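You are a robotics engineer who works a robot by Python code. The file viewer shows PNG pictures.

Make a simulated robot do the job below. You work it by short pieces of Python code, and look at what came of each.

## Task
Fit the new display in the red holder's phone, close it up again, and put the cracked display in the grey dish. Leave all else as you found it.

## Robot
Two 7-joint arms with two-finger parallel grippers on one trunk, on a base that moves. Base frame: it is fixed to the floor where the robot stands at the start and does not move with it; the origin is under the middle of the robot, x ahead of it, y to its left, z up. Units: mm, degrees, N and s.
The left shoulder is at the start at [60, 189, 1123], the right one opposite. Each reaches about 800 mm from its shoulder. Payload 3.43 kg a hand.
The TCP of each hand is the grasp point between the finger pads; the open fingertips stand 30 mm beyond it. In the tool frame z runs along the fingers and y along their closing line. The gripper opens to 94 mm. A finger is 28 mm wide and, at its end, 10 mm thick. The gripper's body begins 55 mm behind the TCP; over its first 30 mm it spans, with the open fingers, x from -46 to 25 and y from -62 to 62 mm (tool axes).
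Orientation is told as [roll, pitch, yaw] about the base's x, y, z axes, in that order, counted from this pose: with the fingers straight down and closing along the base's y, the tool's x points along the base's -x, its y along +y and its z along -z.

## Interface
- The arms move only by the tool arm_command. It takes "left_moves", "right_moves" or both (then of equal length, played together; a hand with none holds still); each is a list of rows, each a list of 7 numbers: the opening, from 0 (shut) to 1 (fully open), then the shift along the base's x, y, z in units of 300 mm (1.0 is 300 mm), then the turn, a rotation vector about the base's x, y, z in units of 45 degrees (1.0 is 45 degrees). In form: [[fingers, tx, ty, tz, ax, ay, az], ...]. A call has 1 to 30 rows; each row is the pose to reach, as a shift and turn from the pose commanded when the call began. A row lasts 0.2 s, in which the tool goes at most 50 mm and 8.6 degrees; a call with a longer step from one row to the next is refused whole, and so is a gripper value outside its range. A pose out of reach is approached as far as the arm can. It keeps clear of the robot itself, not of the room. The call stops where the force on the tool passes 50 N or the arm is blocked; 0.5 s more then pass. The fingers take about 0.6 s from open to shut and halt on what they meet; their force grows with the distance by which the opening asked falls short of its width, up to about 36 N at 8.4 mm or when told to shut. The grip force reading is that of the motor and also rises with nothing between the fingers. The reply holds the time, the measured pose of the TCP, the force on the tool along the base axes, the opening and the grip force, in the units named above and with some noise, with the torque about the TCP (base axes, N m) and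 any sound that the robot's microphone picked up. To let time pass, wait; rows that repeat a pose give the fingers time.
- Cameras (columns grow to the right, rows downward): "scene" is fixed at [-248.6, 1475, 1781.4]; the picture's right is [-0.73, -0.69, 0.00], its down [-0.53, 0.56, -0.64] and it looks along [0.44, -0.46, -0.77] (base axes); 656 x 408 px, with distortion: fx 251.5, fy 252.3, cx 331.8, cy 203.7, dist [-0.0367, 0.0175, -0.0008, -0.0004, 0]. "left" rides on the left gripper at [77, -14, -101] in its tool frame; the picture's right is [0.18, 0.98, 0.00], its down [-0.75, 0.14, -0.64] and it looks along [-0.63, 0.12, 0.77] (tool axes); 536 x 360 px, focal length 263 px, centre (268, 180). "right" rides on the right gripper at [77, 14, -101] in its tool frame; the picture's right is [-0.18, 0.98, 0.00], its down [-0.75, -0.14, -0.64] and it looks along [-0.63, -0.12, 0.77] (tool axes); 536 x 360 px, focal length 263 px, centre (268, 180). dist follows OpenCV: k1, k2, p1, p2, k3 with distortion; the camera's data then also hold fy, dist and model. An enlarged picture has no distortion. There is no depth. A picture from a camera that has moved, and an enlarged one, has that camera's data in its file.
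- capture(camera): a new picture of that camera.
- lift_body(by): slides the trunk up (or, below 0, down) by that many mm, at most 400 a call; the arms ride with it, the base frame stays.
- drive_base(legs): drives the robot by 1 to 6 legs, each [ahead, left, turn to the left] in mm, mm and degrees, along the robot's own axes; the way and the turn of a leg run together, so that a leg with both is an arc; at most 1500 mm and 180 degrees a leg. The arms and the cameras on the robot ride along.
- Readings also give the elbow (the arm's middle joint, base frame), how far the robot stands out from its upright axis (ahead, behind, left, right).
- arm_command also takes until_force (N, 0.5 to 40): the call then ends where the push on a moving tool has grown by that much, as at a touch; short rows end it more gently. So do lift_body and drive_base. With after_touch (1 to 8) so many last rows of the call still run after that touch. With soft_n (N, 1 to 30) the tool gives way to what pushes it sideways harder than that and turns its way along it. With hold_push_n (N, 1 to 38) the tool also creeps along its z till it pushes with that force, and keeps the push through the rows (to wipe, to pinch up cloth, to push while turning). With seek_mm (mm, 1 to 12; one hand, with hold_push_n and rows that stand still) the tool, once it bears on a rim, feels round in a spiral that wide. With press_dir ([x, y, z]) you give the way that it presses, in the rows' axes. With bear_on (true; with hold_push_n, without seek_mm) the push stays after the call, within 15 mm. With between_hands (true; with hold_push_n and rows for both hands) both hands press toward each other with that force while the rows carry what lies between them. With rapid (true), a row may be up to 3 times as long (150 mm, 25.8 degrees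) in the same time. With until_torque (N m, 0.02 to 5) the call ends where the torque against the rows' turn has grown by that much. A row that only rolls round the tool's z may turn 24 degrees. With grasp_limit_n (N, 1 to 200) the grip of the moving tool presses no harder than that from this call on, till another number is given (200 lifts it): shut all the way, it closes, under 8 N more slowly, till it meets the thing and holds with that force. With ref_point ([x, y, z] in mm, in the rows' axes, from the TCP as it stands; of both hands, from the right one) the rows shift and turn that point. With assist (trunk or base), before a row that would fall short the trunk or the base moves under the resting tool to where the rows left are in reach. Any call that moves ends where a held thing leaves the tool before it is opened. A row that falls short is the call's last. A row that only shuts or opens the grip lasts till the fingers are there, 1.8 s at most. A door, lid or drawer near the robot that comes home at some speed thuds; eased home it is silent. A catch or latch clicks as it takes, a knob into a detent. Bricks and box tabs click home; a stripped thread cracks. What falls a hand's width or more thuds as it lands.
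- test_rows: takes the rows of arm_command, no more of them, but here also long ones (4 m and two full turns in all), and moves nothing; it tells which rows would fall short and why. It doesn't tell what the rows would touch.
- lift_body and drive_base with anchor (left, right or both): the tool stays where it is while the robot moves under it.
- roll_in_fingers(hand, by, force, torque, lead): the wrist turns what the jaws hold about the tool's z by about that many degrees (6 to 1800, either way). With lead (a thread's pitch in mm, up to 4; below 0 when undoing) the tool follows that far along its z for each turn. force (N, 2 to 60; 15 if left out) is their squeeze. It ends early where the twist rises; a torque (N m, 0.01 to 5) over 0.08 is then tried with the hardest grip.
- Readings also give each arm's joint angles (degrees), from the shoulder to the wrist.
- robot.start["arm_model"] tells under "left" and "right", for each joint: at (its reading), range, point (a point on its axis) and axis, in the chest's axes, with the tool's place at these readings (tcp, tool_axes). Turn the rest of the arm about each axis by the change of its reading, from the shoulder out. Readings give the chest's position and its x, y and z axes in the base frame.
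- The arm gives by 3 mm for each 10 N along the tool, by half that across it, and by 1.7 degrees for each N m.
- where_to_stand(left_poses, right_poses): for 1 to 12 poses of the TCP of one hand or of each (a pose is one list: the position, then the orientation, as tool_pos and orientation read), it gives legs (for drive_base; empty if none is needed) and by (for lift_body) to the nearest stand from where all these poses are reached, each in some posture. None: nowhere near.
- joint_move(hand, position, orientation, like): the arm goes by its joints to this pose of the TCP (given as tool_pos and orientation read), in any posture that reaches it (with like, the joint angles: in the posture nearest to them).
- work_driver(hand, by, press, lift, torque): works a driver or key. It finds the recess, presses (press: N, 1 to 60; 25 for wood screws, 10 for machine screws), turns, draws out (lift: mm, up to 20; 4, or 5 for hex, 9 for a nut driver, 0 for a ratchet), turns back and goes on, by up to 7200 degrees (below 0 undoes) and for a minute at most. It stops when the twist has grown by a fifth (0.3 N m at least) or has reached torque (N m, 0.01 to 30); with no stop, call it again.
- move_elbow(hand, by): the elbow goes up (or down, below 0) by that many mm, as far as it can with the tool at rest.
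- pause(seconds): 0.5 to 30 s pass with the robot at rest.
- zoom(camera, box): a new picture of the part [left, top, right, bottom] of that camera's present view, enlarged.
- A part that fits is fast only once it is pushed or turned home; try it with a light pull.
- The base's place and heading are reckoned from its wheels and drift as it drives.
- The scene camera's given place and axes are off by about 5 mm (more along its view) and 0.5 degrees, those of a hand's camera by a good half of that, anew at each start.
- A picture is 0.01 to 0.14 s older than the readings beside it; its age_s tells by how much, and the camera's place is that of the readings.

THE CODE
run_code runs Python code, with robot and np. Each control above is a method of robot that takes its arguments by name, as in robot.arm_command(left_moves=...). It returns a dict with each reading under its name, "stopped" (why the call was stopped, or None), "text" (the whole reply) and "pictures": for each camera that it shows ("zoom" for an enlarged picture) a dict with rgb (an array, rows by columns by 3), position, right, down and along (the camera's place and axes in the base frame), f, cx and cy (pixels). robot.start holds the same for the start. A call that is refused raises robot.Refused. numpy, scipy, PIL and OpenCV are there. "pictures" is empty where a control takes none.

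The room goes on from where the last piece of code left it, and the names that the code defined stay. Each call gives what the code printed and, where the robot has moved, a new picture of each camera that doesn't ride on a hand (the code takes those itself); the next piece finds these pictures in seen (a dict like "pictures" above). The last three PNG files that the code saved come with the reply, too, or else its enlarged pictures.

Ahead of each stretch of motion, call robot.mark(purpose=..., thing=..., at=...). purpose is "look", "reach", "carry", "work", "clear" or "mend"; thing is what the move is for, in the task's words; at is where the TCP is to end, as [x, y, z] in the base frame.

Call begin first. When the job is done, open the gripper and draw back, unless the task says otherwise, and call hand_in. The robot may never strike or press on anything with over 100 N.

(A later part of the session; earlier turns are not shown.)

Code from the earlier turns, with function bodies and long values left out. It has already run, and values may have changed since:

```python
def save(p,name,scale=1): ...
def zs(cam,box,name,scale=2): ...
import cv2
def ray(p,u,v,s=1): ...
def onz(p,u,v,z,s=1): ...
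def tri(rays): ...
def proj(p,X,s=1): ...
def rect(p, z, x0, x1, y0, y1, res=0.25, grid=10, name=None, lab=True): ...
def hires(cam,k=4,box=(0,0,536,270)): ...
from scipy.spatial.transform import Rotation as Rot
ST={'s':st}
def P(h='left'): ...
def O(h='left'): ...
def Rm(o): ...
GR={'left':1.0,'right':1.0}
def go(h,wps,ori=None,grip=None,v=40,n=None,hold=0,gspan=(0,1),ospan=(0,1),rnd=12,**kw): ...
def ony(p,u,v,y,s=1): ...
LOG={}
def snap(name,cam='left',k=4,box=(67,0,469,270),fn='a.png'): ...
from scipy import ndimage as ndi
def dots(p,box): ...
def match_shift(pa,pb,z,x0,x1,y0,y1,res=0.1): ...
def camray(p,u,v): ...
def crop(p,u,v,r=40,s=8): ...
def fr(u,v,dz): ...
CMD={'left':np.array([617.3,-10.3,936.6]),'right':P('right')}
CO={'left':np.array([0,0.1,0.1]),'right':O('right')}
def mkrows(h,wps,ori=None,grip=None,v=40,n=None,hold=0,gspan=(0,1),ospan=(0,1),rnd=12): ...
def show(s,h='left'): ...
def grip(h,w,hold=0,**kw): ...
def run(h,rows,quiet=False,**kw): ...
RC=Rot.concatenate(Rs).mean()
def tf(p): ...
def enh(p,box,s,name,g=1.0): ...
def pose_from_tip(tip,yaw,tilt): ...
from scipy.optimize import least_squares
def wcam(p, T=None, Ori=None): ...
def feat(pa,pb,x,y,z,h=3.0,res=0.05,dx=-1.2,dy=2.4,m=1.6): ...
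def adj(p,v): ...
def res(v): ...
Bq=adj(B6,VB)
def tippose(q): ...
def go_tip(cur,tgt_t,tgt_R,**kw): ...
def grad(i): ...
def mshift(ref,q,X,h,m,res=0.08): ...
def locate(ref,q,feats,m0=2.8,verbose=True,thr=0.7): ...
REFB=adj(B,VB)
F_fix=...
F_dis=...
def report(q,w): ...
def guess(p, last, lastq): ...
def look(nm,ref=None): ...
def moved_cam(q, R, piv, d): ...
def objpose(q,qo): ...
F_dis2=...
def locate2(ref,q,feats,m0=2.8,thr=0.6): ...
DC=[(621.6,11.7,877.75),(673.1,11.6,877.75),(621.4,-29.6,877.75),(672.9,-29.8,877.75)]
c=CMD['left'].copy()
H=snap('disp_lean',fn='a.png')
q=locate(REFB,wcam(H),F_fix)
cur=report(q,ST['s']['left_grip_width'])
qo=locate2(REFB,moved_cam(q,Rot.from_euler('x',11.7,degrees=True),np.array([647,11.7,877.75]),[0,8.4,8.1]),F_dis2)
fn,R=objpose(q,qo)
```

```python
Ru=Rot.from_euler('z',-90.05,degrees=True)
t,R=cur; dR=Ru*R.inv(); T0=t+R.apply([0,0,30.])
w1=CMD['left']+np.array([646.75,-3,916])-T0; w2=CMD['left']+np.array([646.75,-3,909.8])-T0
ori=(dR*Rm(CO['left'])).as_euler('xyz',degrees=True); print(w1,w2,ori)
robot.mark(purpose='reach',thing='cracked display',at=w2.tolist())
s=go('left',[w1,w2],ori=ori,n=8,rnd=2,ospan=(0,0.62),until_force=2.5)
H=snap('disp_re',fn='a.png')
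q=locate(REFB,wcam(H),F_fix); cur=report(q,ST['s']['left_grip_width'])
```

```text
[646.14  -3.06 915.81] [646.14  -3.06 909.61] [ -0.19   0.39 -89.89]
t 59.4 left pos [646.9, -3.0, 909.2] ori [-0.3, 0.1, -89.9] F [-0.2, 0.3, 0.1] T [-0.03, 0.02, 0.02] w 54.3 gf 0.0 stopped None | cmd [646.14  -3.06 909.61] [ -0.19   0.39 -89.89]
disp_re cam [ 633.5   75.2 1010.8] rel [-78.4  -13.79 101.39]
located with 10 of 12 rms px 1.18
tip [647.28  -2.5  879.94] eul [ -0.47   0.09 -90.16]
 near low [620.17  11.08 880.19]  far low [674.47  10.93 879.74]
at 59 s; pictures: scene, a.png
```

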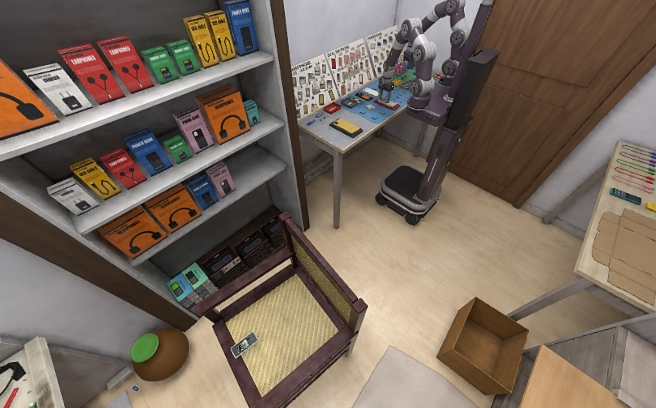

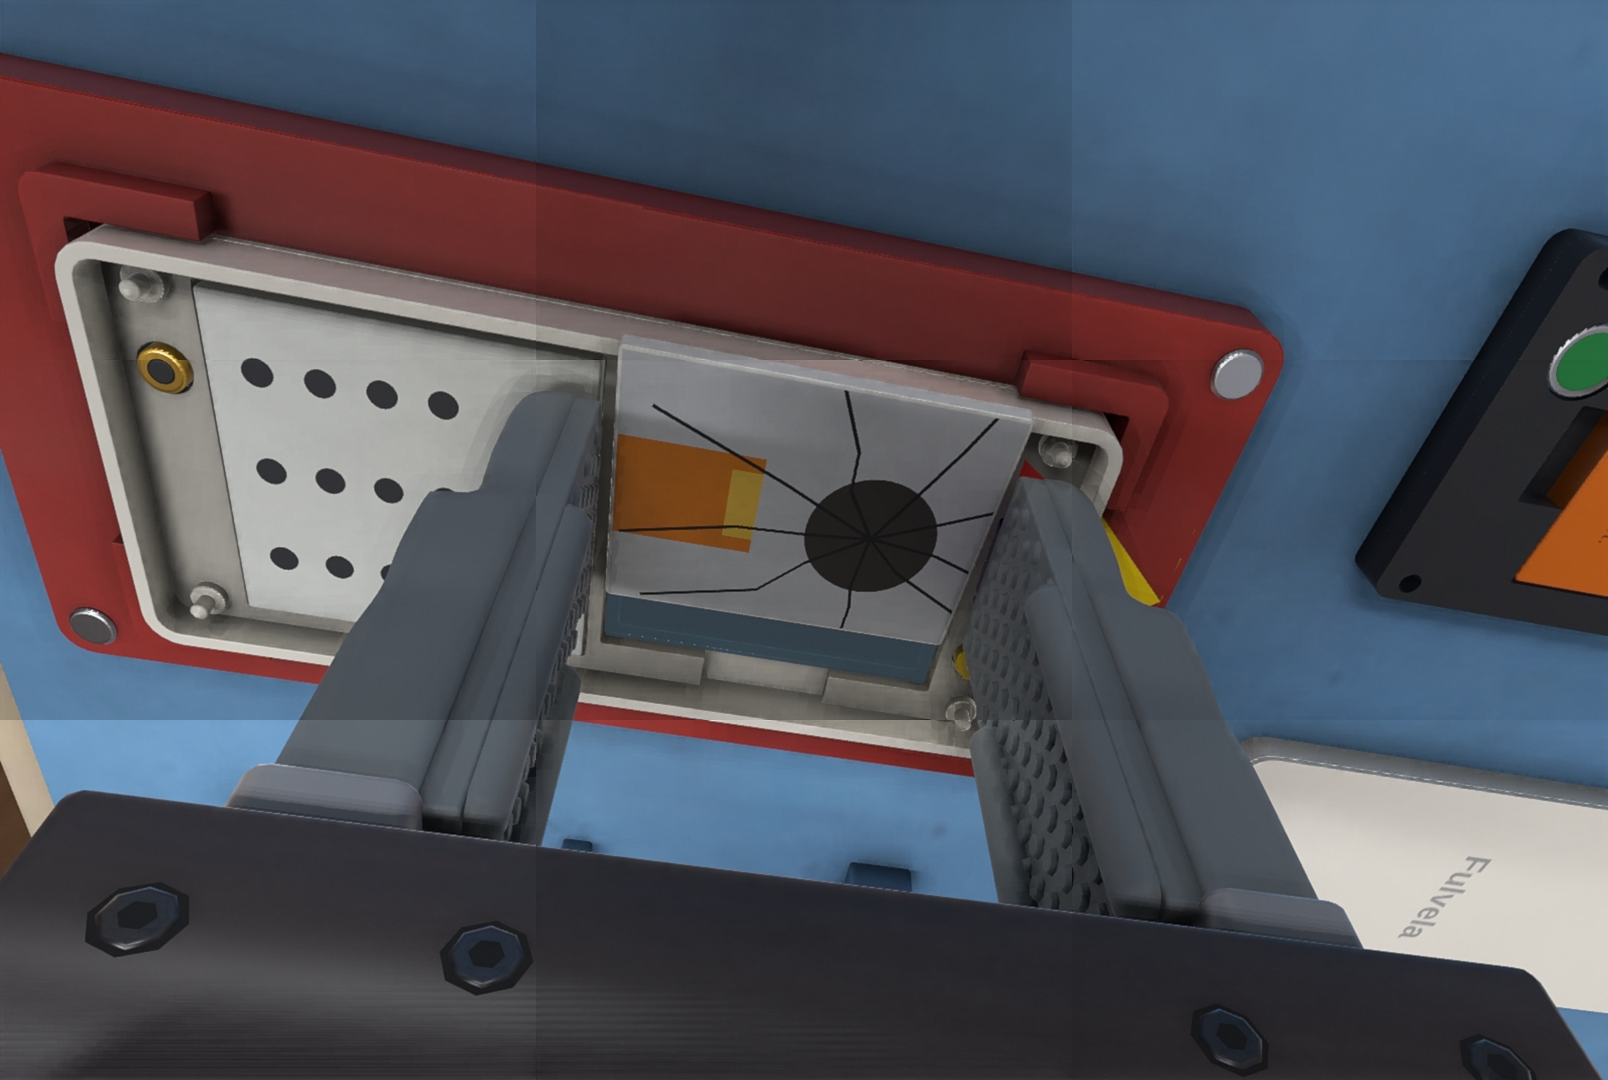

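```python
grip('left',0,grasp_limit_n=12)
assert 50<ST['s']['left_grip_width']<52
c=CMD['left'].copy()
tp,to=pose_from_tip([812,176,872],-90,9)
robot.mark(purpose='carry',thing='cracked display',at=(tp-[0,0,5.5]).tolist())
rows=mkrows('left',[[c[0],c[1],945],[tp[0],tp[1],945],tp],ori=to,rnd=20,v=36,ospan=(0.25,0.8))
print(robot.test_rows(left_moves=rows)['text'])
run('left',rows)
H=snap('dish_over',fn='a.png')
Z=zs('scene',[378,95,400,109],'b.png',2.5)
```

```text
t 60.5 left pos [647.6, -3.6, 908.4] ori [-0.4, 0.1, -90.0] F [-0.7, 0.1, -0.4] T [-0.01, -0.03, 0.01] w 51.5 gf 11.0 stopped None | cmd [646.14  -3.06 909.61] [ -0.19   0.39 -89.89]
every row is in reach
t 63.6 left pos [812.7, 181.9, 901.4] ori [-0.1, -9.1, -90.3] F [-0.3, 0.5, 0.4] T [-0.01, 0.04, -0.01] w 51.5 gf 11.2 stopped None | cmd [812.   180.69 901.63] [  0.  -9. -90.]
dish_over cam [799.  272.9 990.1] rel [-75.75 -14.35 101.94]
at 64 s; pictures: scene, a.png, b.png
```

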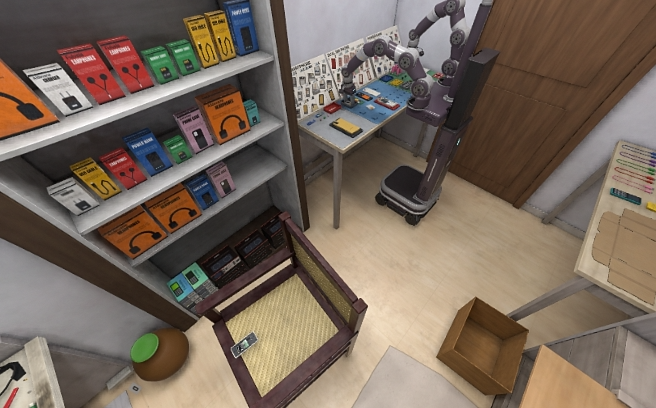

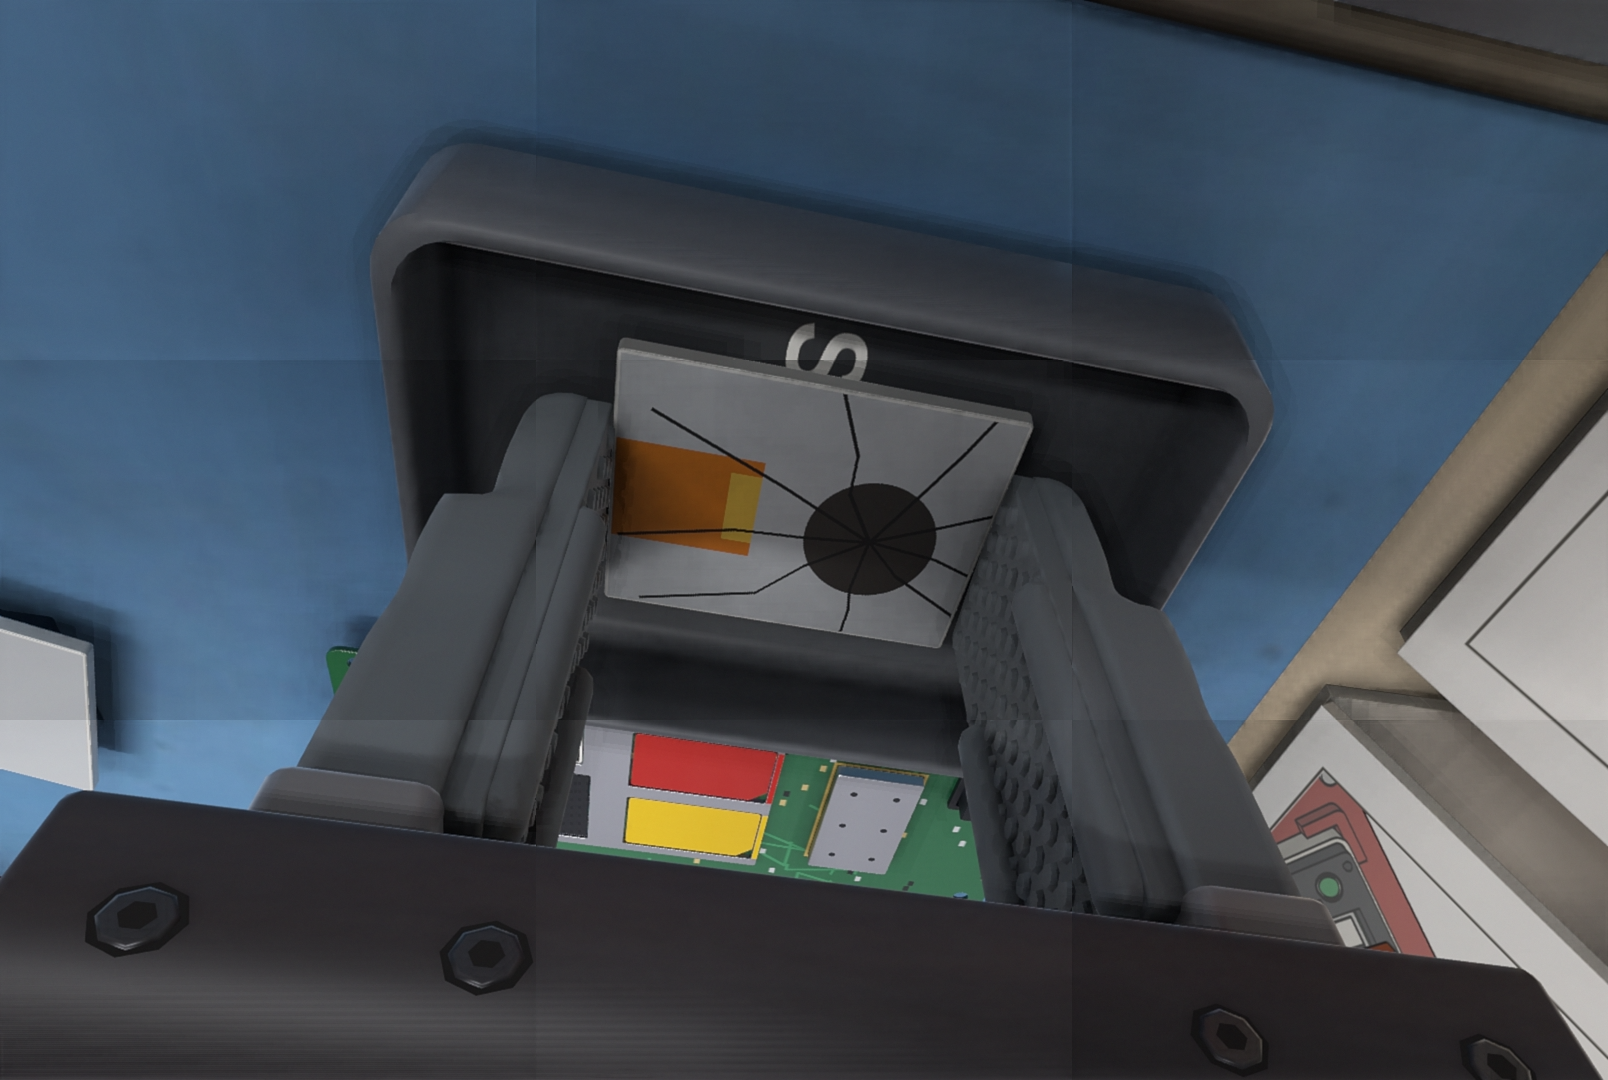

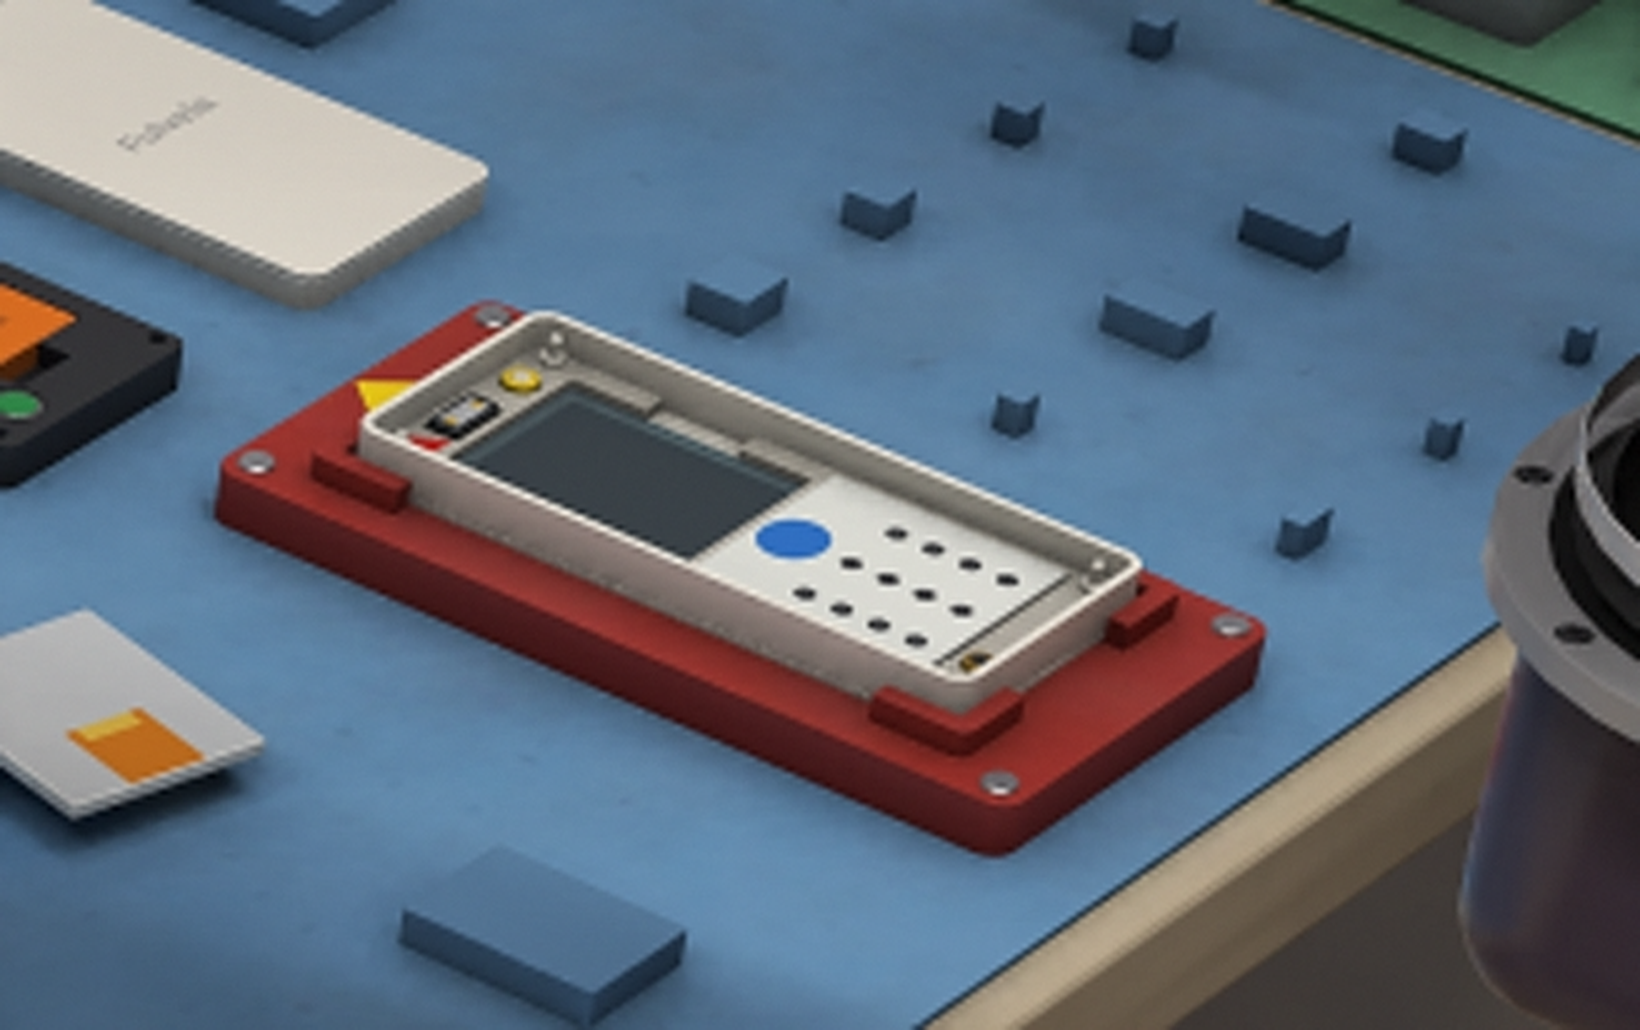

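```python
c=CMD['left'].copy()
s=go('left',[c-[0,0,9]],n=5,until_force=2.0)
print(CMD['left'])
robot.mark(purpose='clear',thing='cracked display',at=(c+[0,0,30]).tolist())
grip('left',56)
snap('dish_rel',fn='b.png')
c=CMD['left'].copy()
tp,to=pose_from_tip([674.2,113.3,879],-105.6,0)
robot.mark(purpose='reach',thing='new display',at=[674.2,113.3,899.3])
rows=mkrows('left',[[c[0],c[1],935],[tp[0],tp[1],935],tp],ori=to,grip=60,rnd=18,v=36,ospan=(0.2,0.85),gspan=(0.4,0.8),hold=1)
print(robot.test_rows(left_moves=rows)['text'])
run('left',rows)
H=snap('new_over',fn='a.png')
```

```text
!! z taken from reading
t 64.8 left pos [811.5, 181.6, 897.6] ori [-0.1, -9.1, -90.3] F [0.5, -0.3, 0.7] T [-0.01, 0.01, 0.0] w 51.5 gf 10.9 stopped stopped in row 4 (left hand): the force on the tool changed by as much as was asked; the commanded pose now lies on the row's line, as far along as the tool got | cmd [812.   180.69 898.19] [  0.  -9. -90.]
   >> stopped in row 4 (left hand): the force on the tool changed by as much as was asked; the commanded pose now lies on the row's line, as far along as the tool got
[812.   180.69 898.19]
t 65.4 left pos [811.1, 181.7, 897.6] ori [-0.1, -9.1, -90.3] F [0.4, 0.0, 0.3] T [0.04, -0.01, -0.01] w 56.3 gf 0.1 stopped None | cmd [812.   180.69 898.19] [  0.  -9. -90.]
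dish_rel cam [799.1 275.  986.6] rel [-77.99 -12.67 102.6 ]
every row is in reach
t 67.7 left pos [674.8, 112.5, 908.5] ori [-0.2, -0.2, -105.8] F [0.7, -0.1, 0.8] T [-0.02, 0.02, 0.0] w 60.3 gf 0.1 stopped None | cmd [674.2 113.3 909. ] [   0.     0.  -105.6]
new_over cam [ 681.9  193.5 1010. ] rel [-79.52 -15.58 101.72]
at 68 s; pictures: scene, b.png, a.png
```

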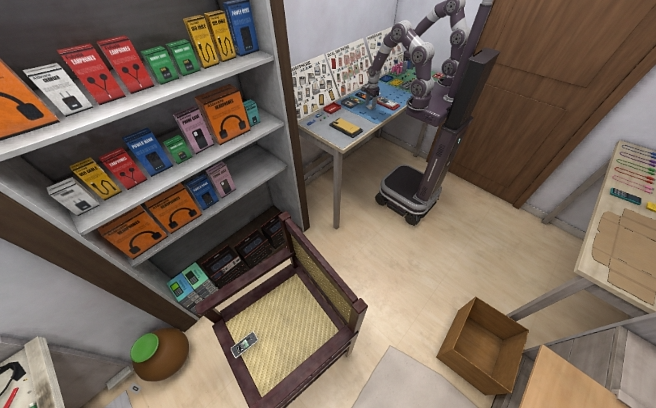

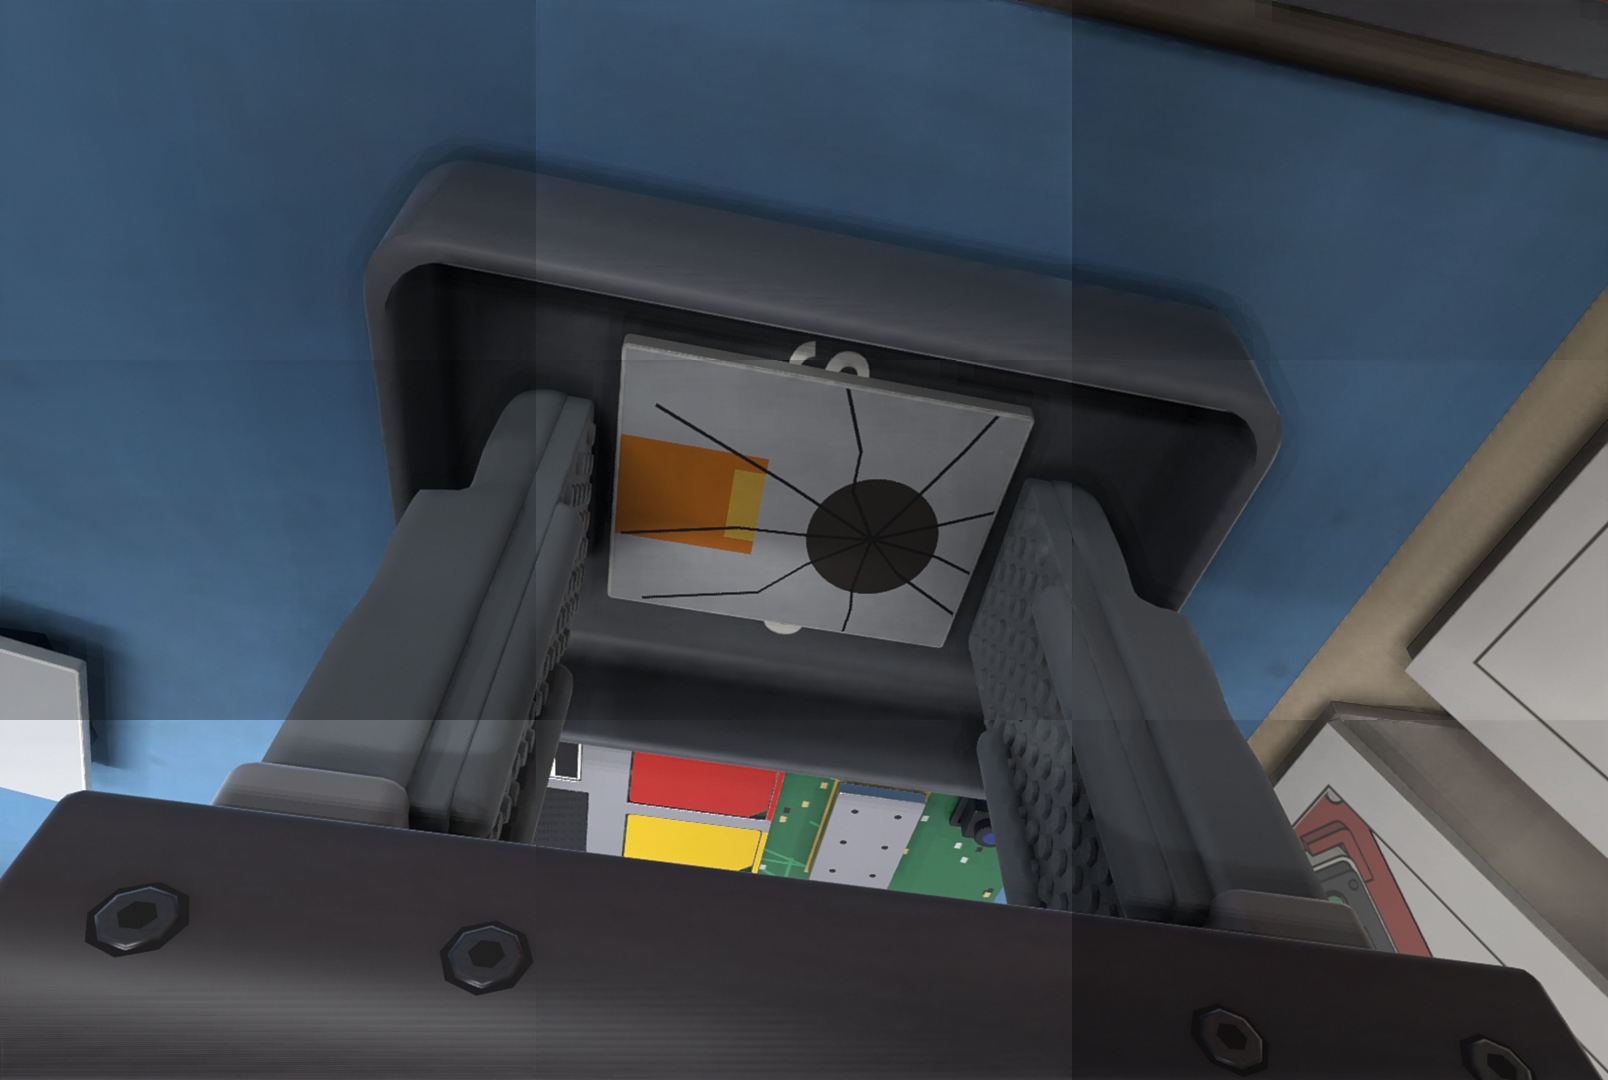

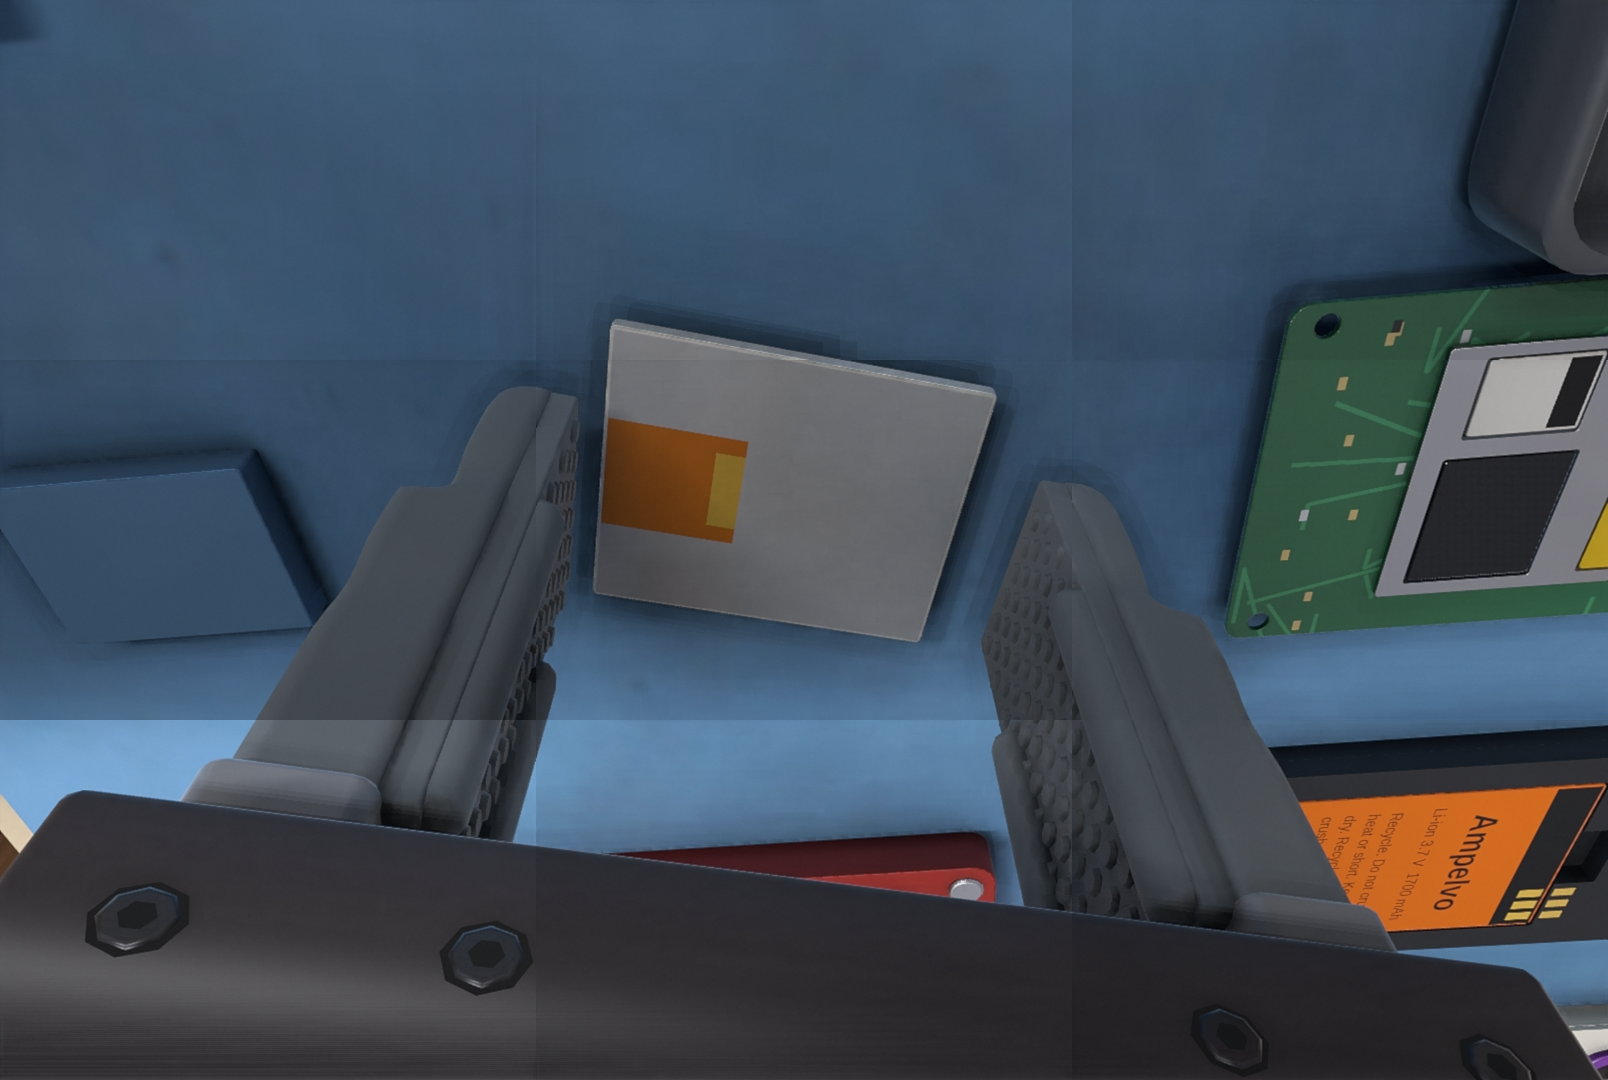

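```python
Hn6=snap('new_over6',k=6,box=(200,60,379,180),fn=None)
def toolcam_world(p,t,R):
    M=(R*RC).as_matrix(); q=dict(p); q.update(position=np.array(t)-R.apply([72.5,12.8,-129.4]),right=M[:,0],down=M[:,1],along=M[:,2]); return q
# express in a frame where the display would lie like the old one
qn=toolcam_world(Hn6,[647.25,-9.05,877.75+8.7],Rot.from_euler('z',-90,degrees=True))
a=rect(qn,877.75,616,679,-35,17,0.05,2,'a.png')
rect(Bq,877.75,616,679,-35,17,0.05,2,'b.png');
```

```text
new_over6 cam [ 681.9  193.5 1010. ] rel [-79.52 -15.58 101.72]
at 68 s; pictures: a.png, b.png
```

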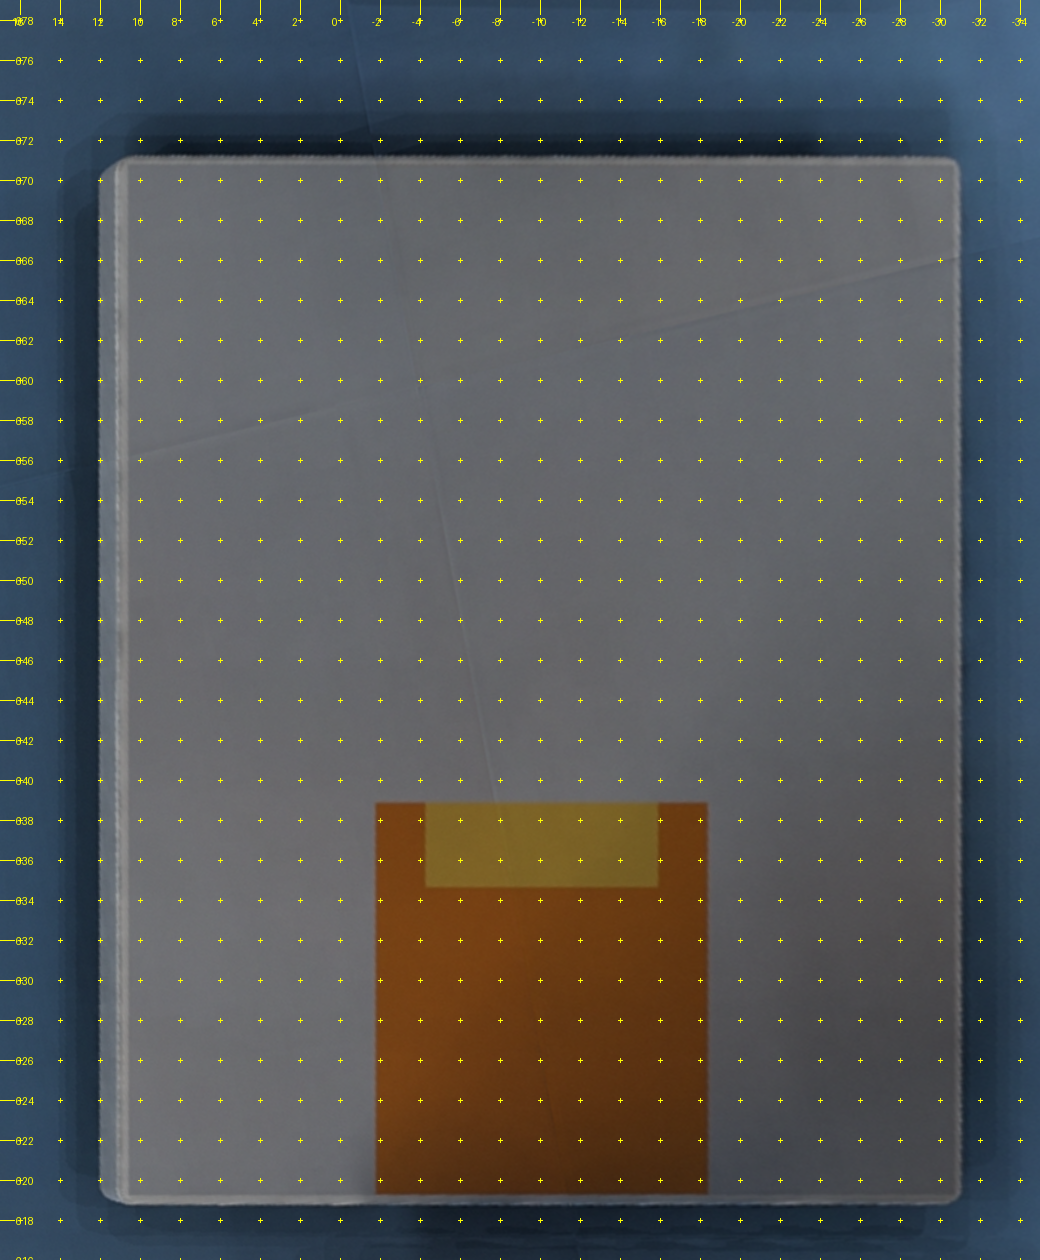

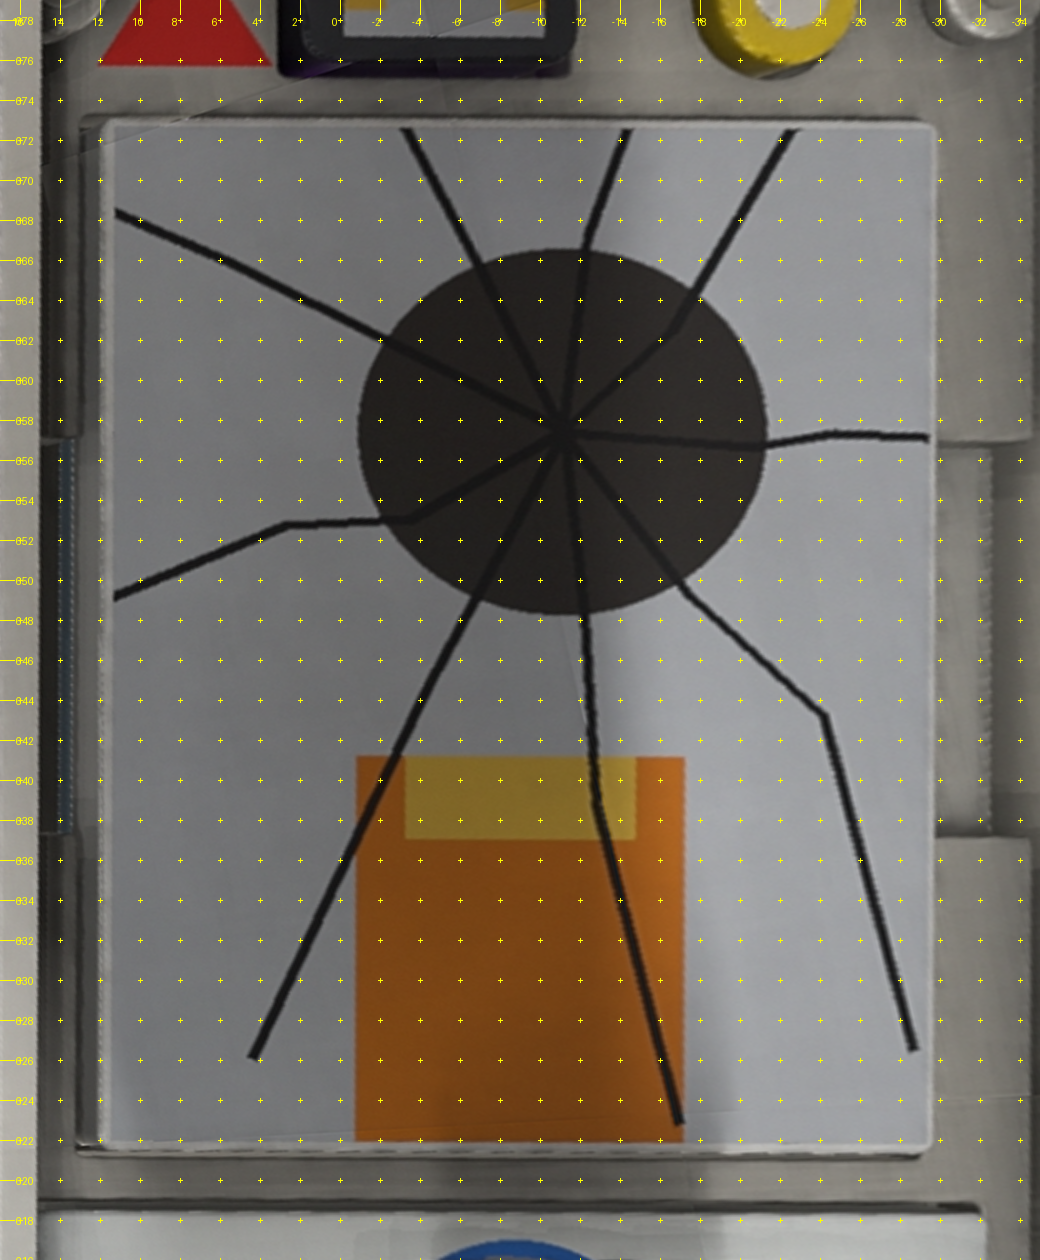

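```python
def sample(q,Xs):
    uv=proj(q,Xs).astype(np.float32); return cv2.remap(q['rgb'].astype(np.float32),uv[...,0],uv[...,1],cv2.INTER_CUBIC)
def edge(q,X,n,chan,m=0.4,L=1.5):
    n=np.array(n,float); t=np.array([-n[1],n[0],0])
    s=np.arange(-m-0.2,m+0.2001,0.02); u=np.linspace(-L,L,31)
    Xs=np.array(X)+s[:,None,None]*n+u[None,:,None]*t
    I=np.log(sample(q,Xs).clip(1,None)+5).mean(1)@np.array(chan,float)
    g=ndi.gaussian_filter1d(I,2.5,order=1)[10:-10]; s=s[10:-10]
    k=g.argmax()
    if k==0 or k==len(g)-1: return None,0
    return s[k]+0.02*0.5*(g[k-1]-g[k+1])/(g[k-1]-2*g[k]+g[k+1]),g[k]
GREY=(1/3,1/3,1/3); ORG=(-1,0,1)
EL=[]
z=877.8
for y in (8,3,-8,-18,-26): EL.append(((672.65,y,z),(1,0,0),GREY))
for y in (8,3,-21,-26): EL.append(((621.85,y,z),(-1,0,0),GREY))
for x in (625,632,640,655,662,670): EL.append(((x,11.35,z),(0,1,0),GREY))
for x in (624,632,640,650,662,669): EL.append(((x,-29.35,z),(0,-1,0),GREY))
for x in (624,630,635): EL.append(((x,-0.8,z),(0,1,0),ORG))
for x in (629,634,639): EL.append(((x,-17.2,z),(0,-1,0),ORG))
for y in (-6,-10): EL.append(((641.2,y,z),(1,0,0),ORG)); EL.append(((621.9,y,z),(-1,0,0),ORG))
EM=[]
for X,n,ch in EL:
    s_,g=edge(Bq,X,n,ch,m=0.3)
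    if s_ is not None: EM.append((np.array(X)+s_*np.array(n),np.array(n,float),ch))
print(len(EM),len(EL)); print(np.array([e[0] for e in EM])[:,:2].T)
def fit_edges(q,EM,ms=(0.6,0.3,0.2),prior=(10,3)):
    for m in ms:
        ob=[]
        for X,n,ch in EM:
            s_,g=edge(q,X,n,ch,m=m)
            if s_ is not None and g>0.003: ob.append((X,n,proj(q,X+s_*n)))
        def r(v):
            a=adj(q,v); return np.r_[[(onz(a,*u,X[2])-X)@n/0.025 for X,n,u in ob],v[:3]/prior[0],v[3:]/prior[1]]
        o=least_squares(r,np.zeros(6),loss='soft_l1'); q=adj(q,o.x)
    print('edges',len(ob),'of',len(EM),'median |res| mm',np.round(np.median(np.abs(o.fun[:-6]))*0.025,3),'max',np.round(np.abs(o.fun[:-6]).max()*0.025,3))
    return q
qn=toolcam_world(Hn6,[647.25+2.35,-9.05+0.05,877.75+6.9],Rot.from_euler('z',-90.2,degrees=True))
qn=fit_edges(qn,EM); cur=tippose(qn); print(cur[0]-[647.25,-9.05,877.75],cur[1].as_euler('xyz',degrees=True))
qn2=fit_edges(toolcam_world(LOG['new_over'],*cur),EM); c2=tippose(qn2); print(c2[0]-[647.25,-9.05,877.75],c2[1].as_euler('xyz',degrees=True))
rect(qn,877.75,616,679,-35,17,0.05,2,'a.png');
```

```text
31 31
[[672.68 672.67 672.65 672.61 672.58 621.95 621.94 621.82 621.82 625.   632.   640.   655.   662.   670.   624.   632.   640.   650.   662.   669.   624.
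  630.   635.   629.   634.   639.   641.18 621.99 641.16 621.97]
 [  8.     3.    -8.   -18.   -26.     8.     3.   -21.   -26.    11.51  11.49  11.46  11.41  11.38  11.33 -29.29 -29.33 -29.36 -29.4  -29.45 -29.48  -0.77
   -0.79  -0.81 -17.04 -17.05 -17.07  -6.    -6.   -10.   -10.  ]]
edges 31 of 31 median |res| mm 0.005 max 0.03
[ 2.37 -0.01  6.66] [  0.1   -0.31 -90.22]
edges 31 of 31 median |res| mm 0.009 max 0.031
[2.4  0.01 6.73] [  0.08  -0.39 -90.24]
at 68 s; pictures: a.png
```

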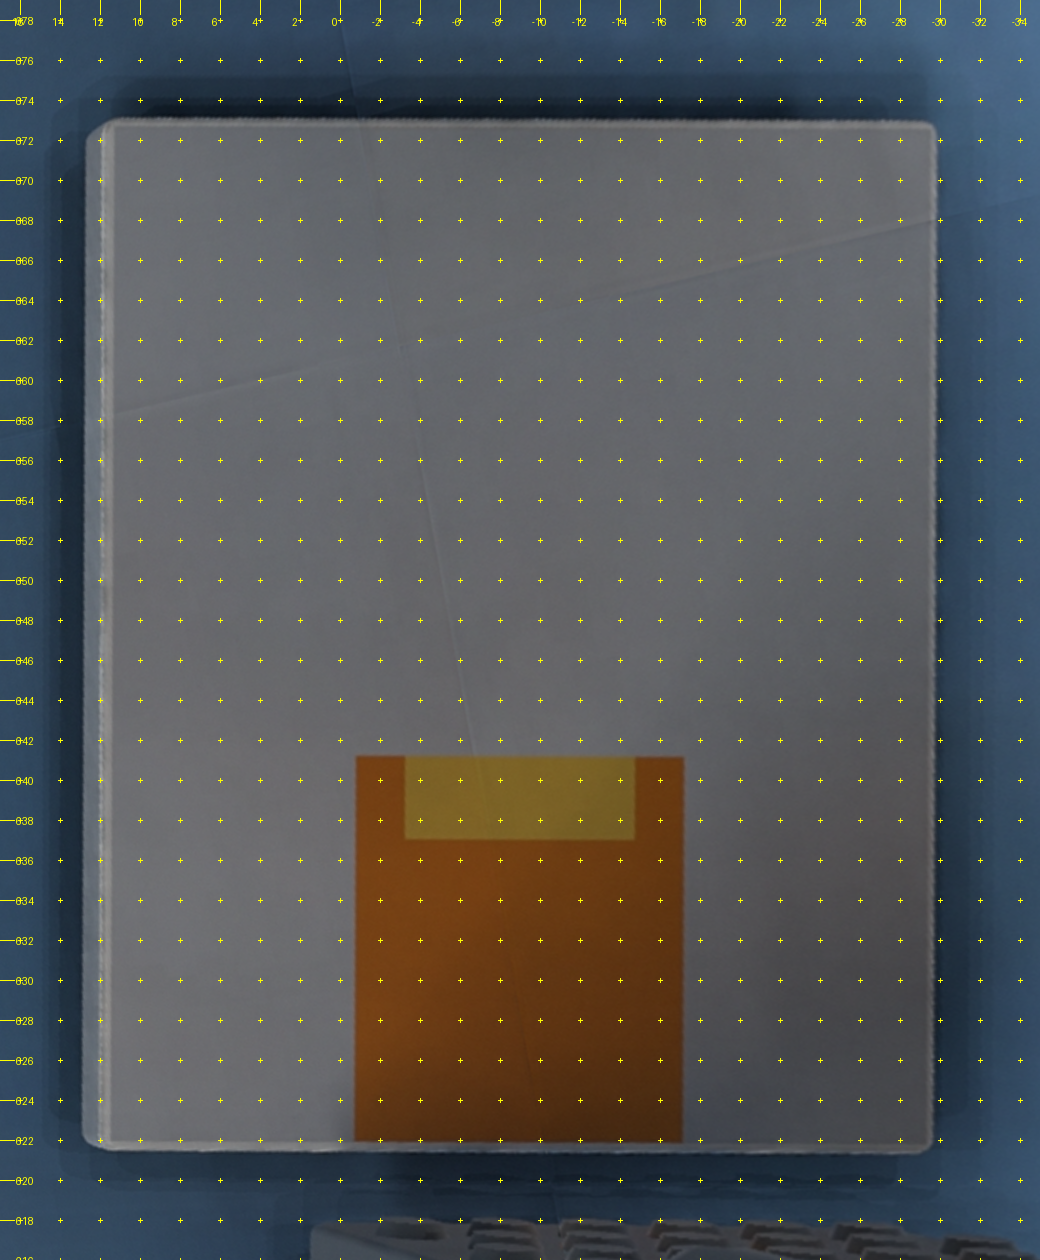

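```python
D0=np.array([647.25,-9.05,877.75])
RW=Rot.from_euler('z',-15.5,degrees=True)   # display frame -> world
def go_rel(cur,tgt_t,tgt_R,RW=Rot.identity(),wps=None,**kw):
    t,R=cur
    dR=RW*tgt_R*R.inv()*RW.inv()
    dT=RW.apply((np.array(tgt_t)+tgt_R.apply([0,0,30.]))-(t+R.apply([0,0,30.])))
    print('shift',dT,'turn',dR.as_rotvec(degrees=True))
    e=CMD['left']+dT
    W=[e+np.array(w) for w in (wps or [])]+[e]
    ori=(dR*Rm(CO['left'])).as_euler('xyz',degrees=True)
    s=go('left',W,ori=ori,**kw)
    if s['stopped']: CO['left']=ori
    return s
go_rel(cur,D0+[0.1,0,-1.0],Rot.from_euler('z',-90.22,degrees=True),RW,grip=56,n=4,hold=1)
def see_new(nm,guess_t,guess_R):
    H=snap(nm,k=6,box=(200,60,379,180),fn=None)
    q=fit_edges(toolcam_world(H,guess_t,guess_R),EM,ms=(1.0,0.5,0.25,0.2)); c=tippose(q); print('tip rel display',c[0]-D0,c[1].as_euler('xyz',degrees=True))
    rect(q,877.75,616,679,-35,17,0.06,2,'a.png'); return c
cur=see_new('new_at',D0+[0.1,0,-1.0],Rot.from_euler('z',-90.22,degrees=True))
```

```text
shift [-2.18  0.44 -7.66] turn [0.33 0.02 0.  ]
t 69.4 left pos [672.8, 113.7, 901.2] ori [-0.1, 0.1, -105.8] F [-0.9, -0.2, 0.5] T [0.01, -0.03, 0.02] w 57.1 gf 0.0 stopped None | cmd [672.02 113.74 901.34] [  -0.1     0.31 -105.6 ]
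new_at cam [ 680.5  194.2 1003.4] rel [-79.73 -14.69 102.04]
edges 31 of 31 median |res| mm 0.007 max 0.032
tip rel display [-0.37  0.36 -0.09] [  0.18   0.03 -90.21]
at 69 s; pictures: scene, a.png
```

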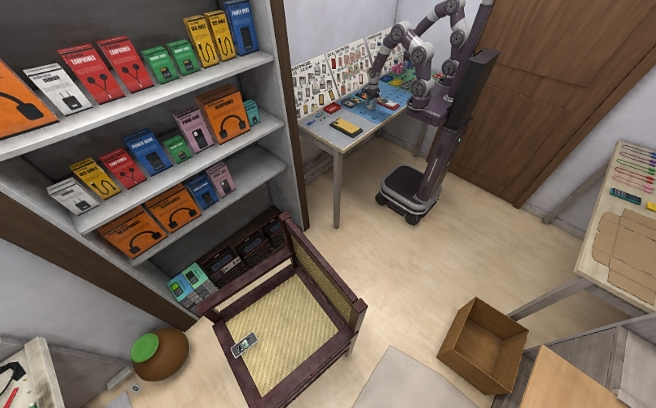

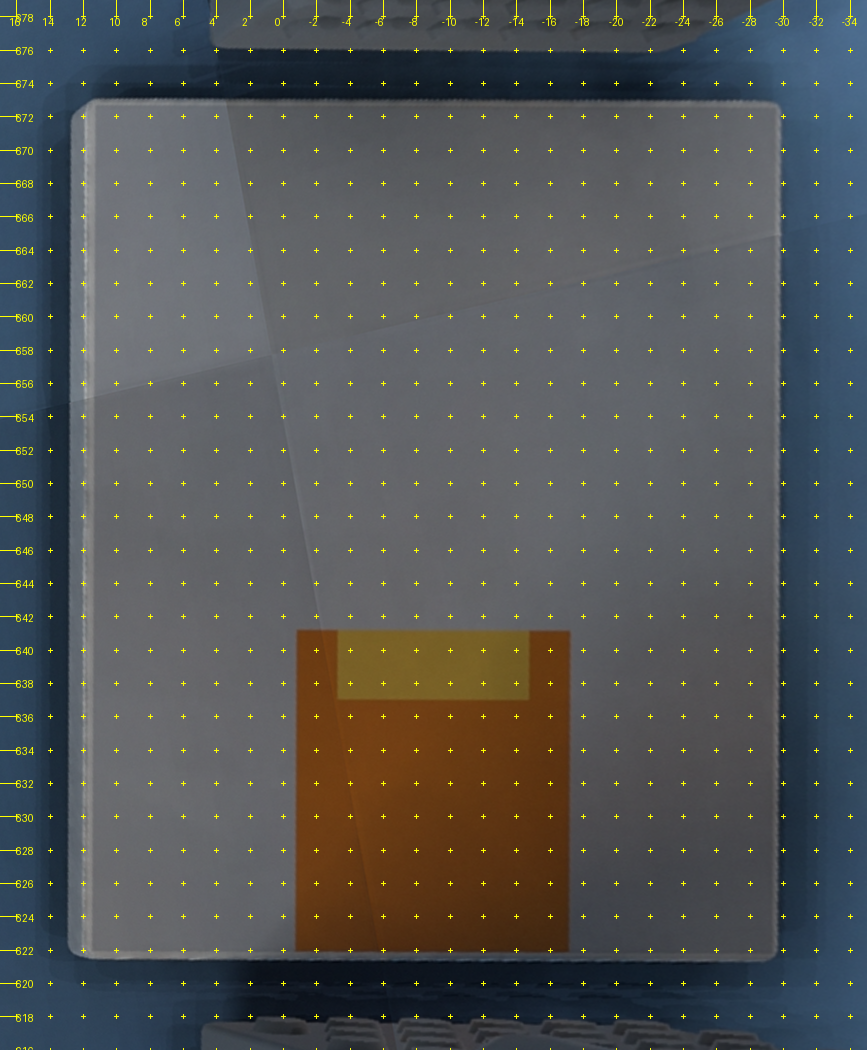

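```python
g=GR['left']; d=list(RW.apply([0.2,0,-0.95])/300)
run('left',[[g]+d+[0,0,0],[g]+d+[0,0,0],[0]+d+[0,0,0]],grasp_limit_n=8)
cur=see_new('new_grip',D0+[0.1,0.3,-1.0],Rot.from_euler('z',-90.22,degrees=True))
```

```text
t 70.7 left pos [673.4, 113.0, 900.5] ori [-0.3, 0.1, -105.9] F [0.4, -0.1, 0.7] T [0.0, -0.03, -0.01] w 51.7 gf 10.1 stopped None | cmd [672.22 113.69 900.39] [  -0.1     0.31 -105.6 ]
new_grip cam [ 680.7  192.6 1003. ] rel [-78.73 -15.32 102.28]
edges 30 of 31 median |res| mm 0.024 max 0.205
tip rel display [ 0.14 -0.78 -2.83] [  0.72  -0.95 -89.27]
at 71 s; pictures: scene, a.png
```

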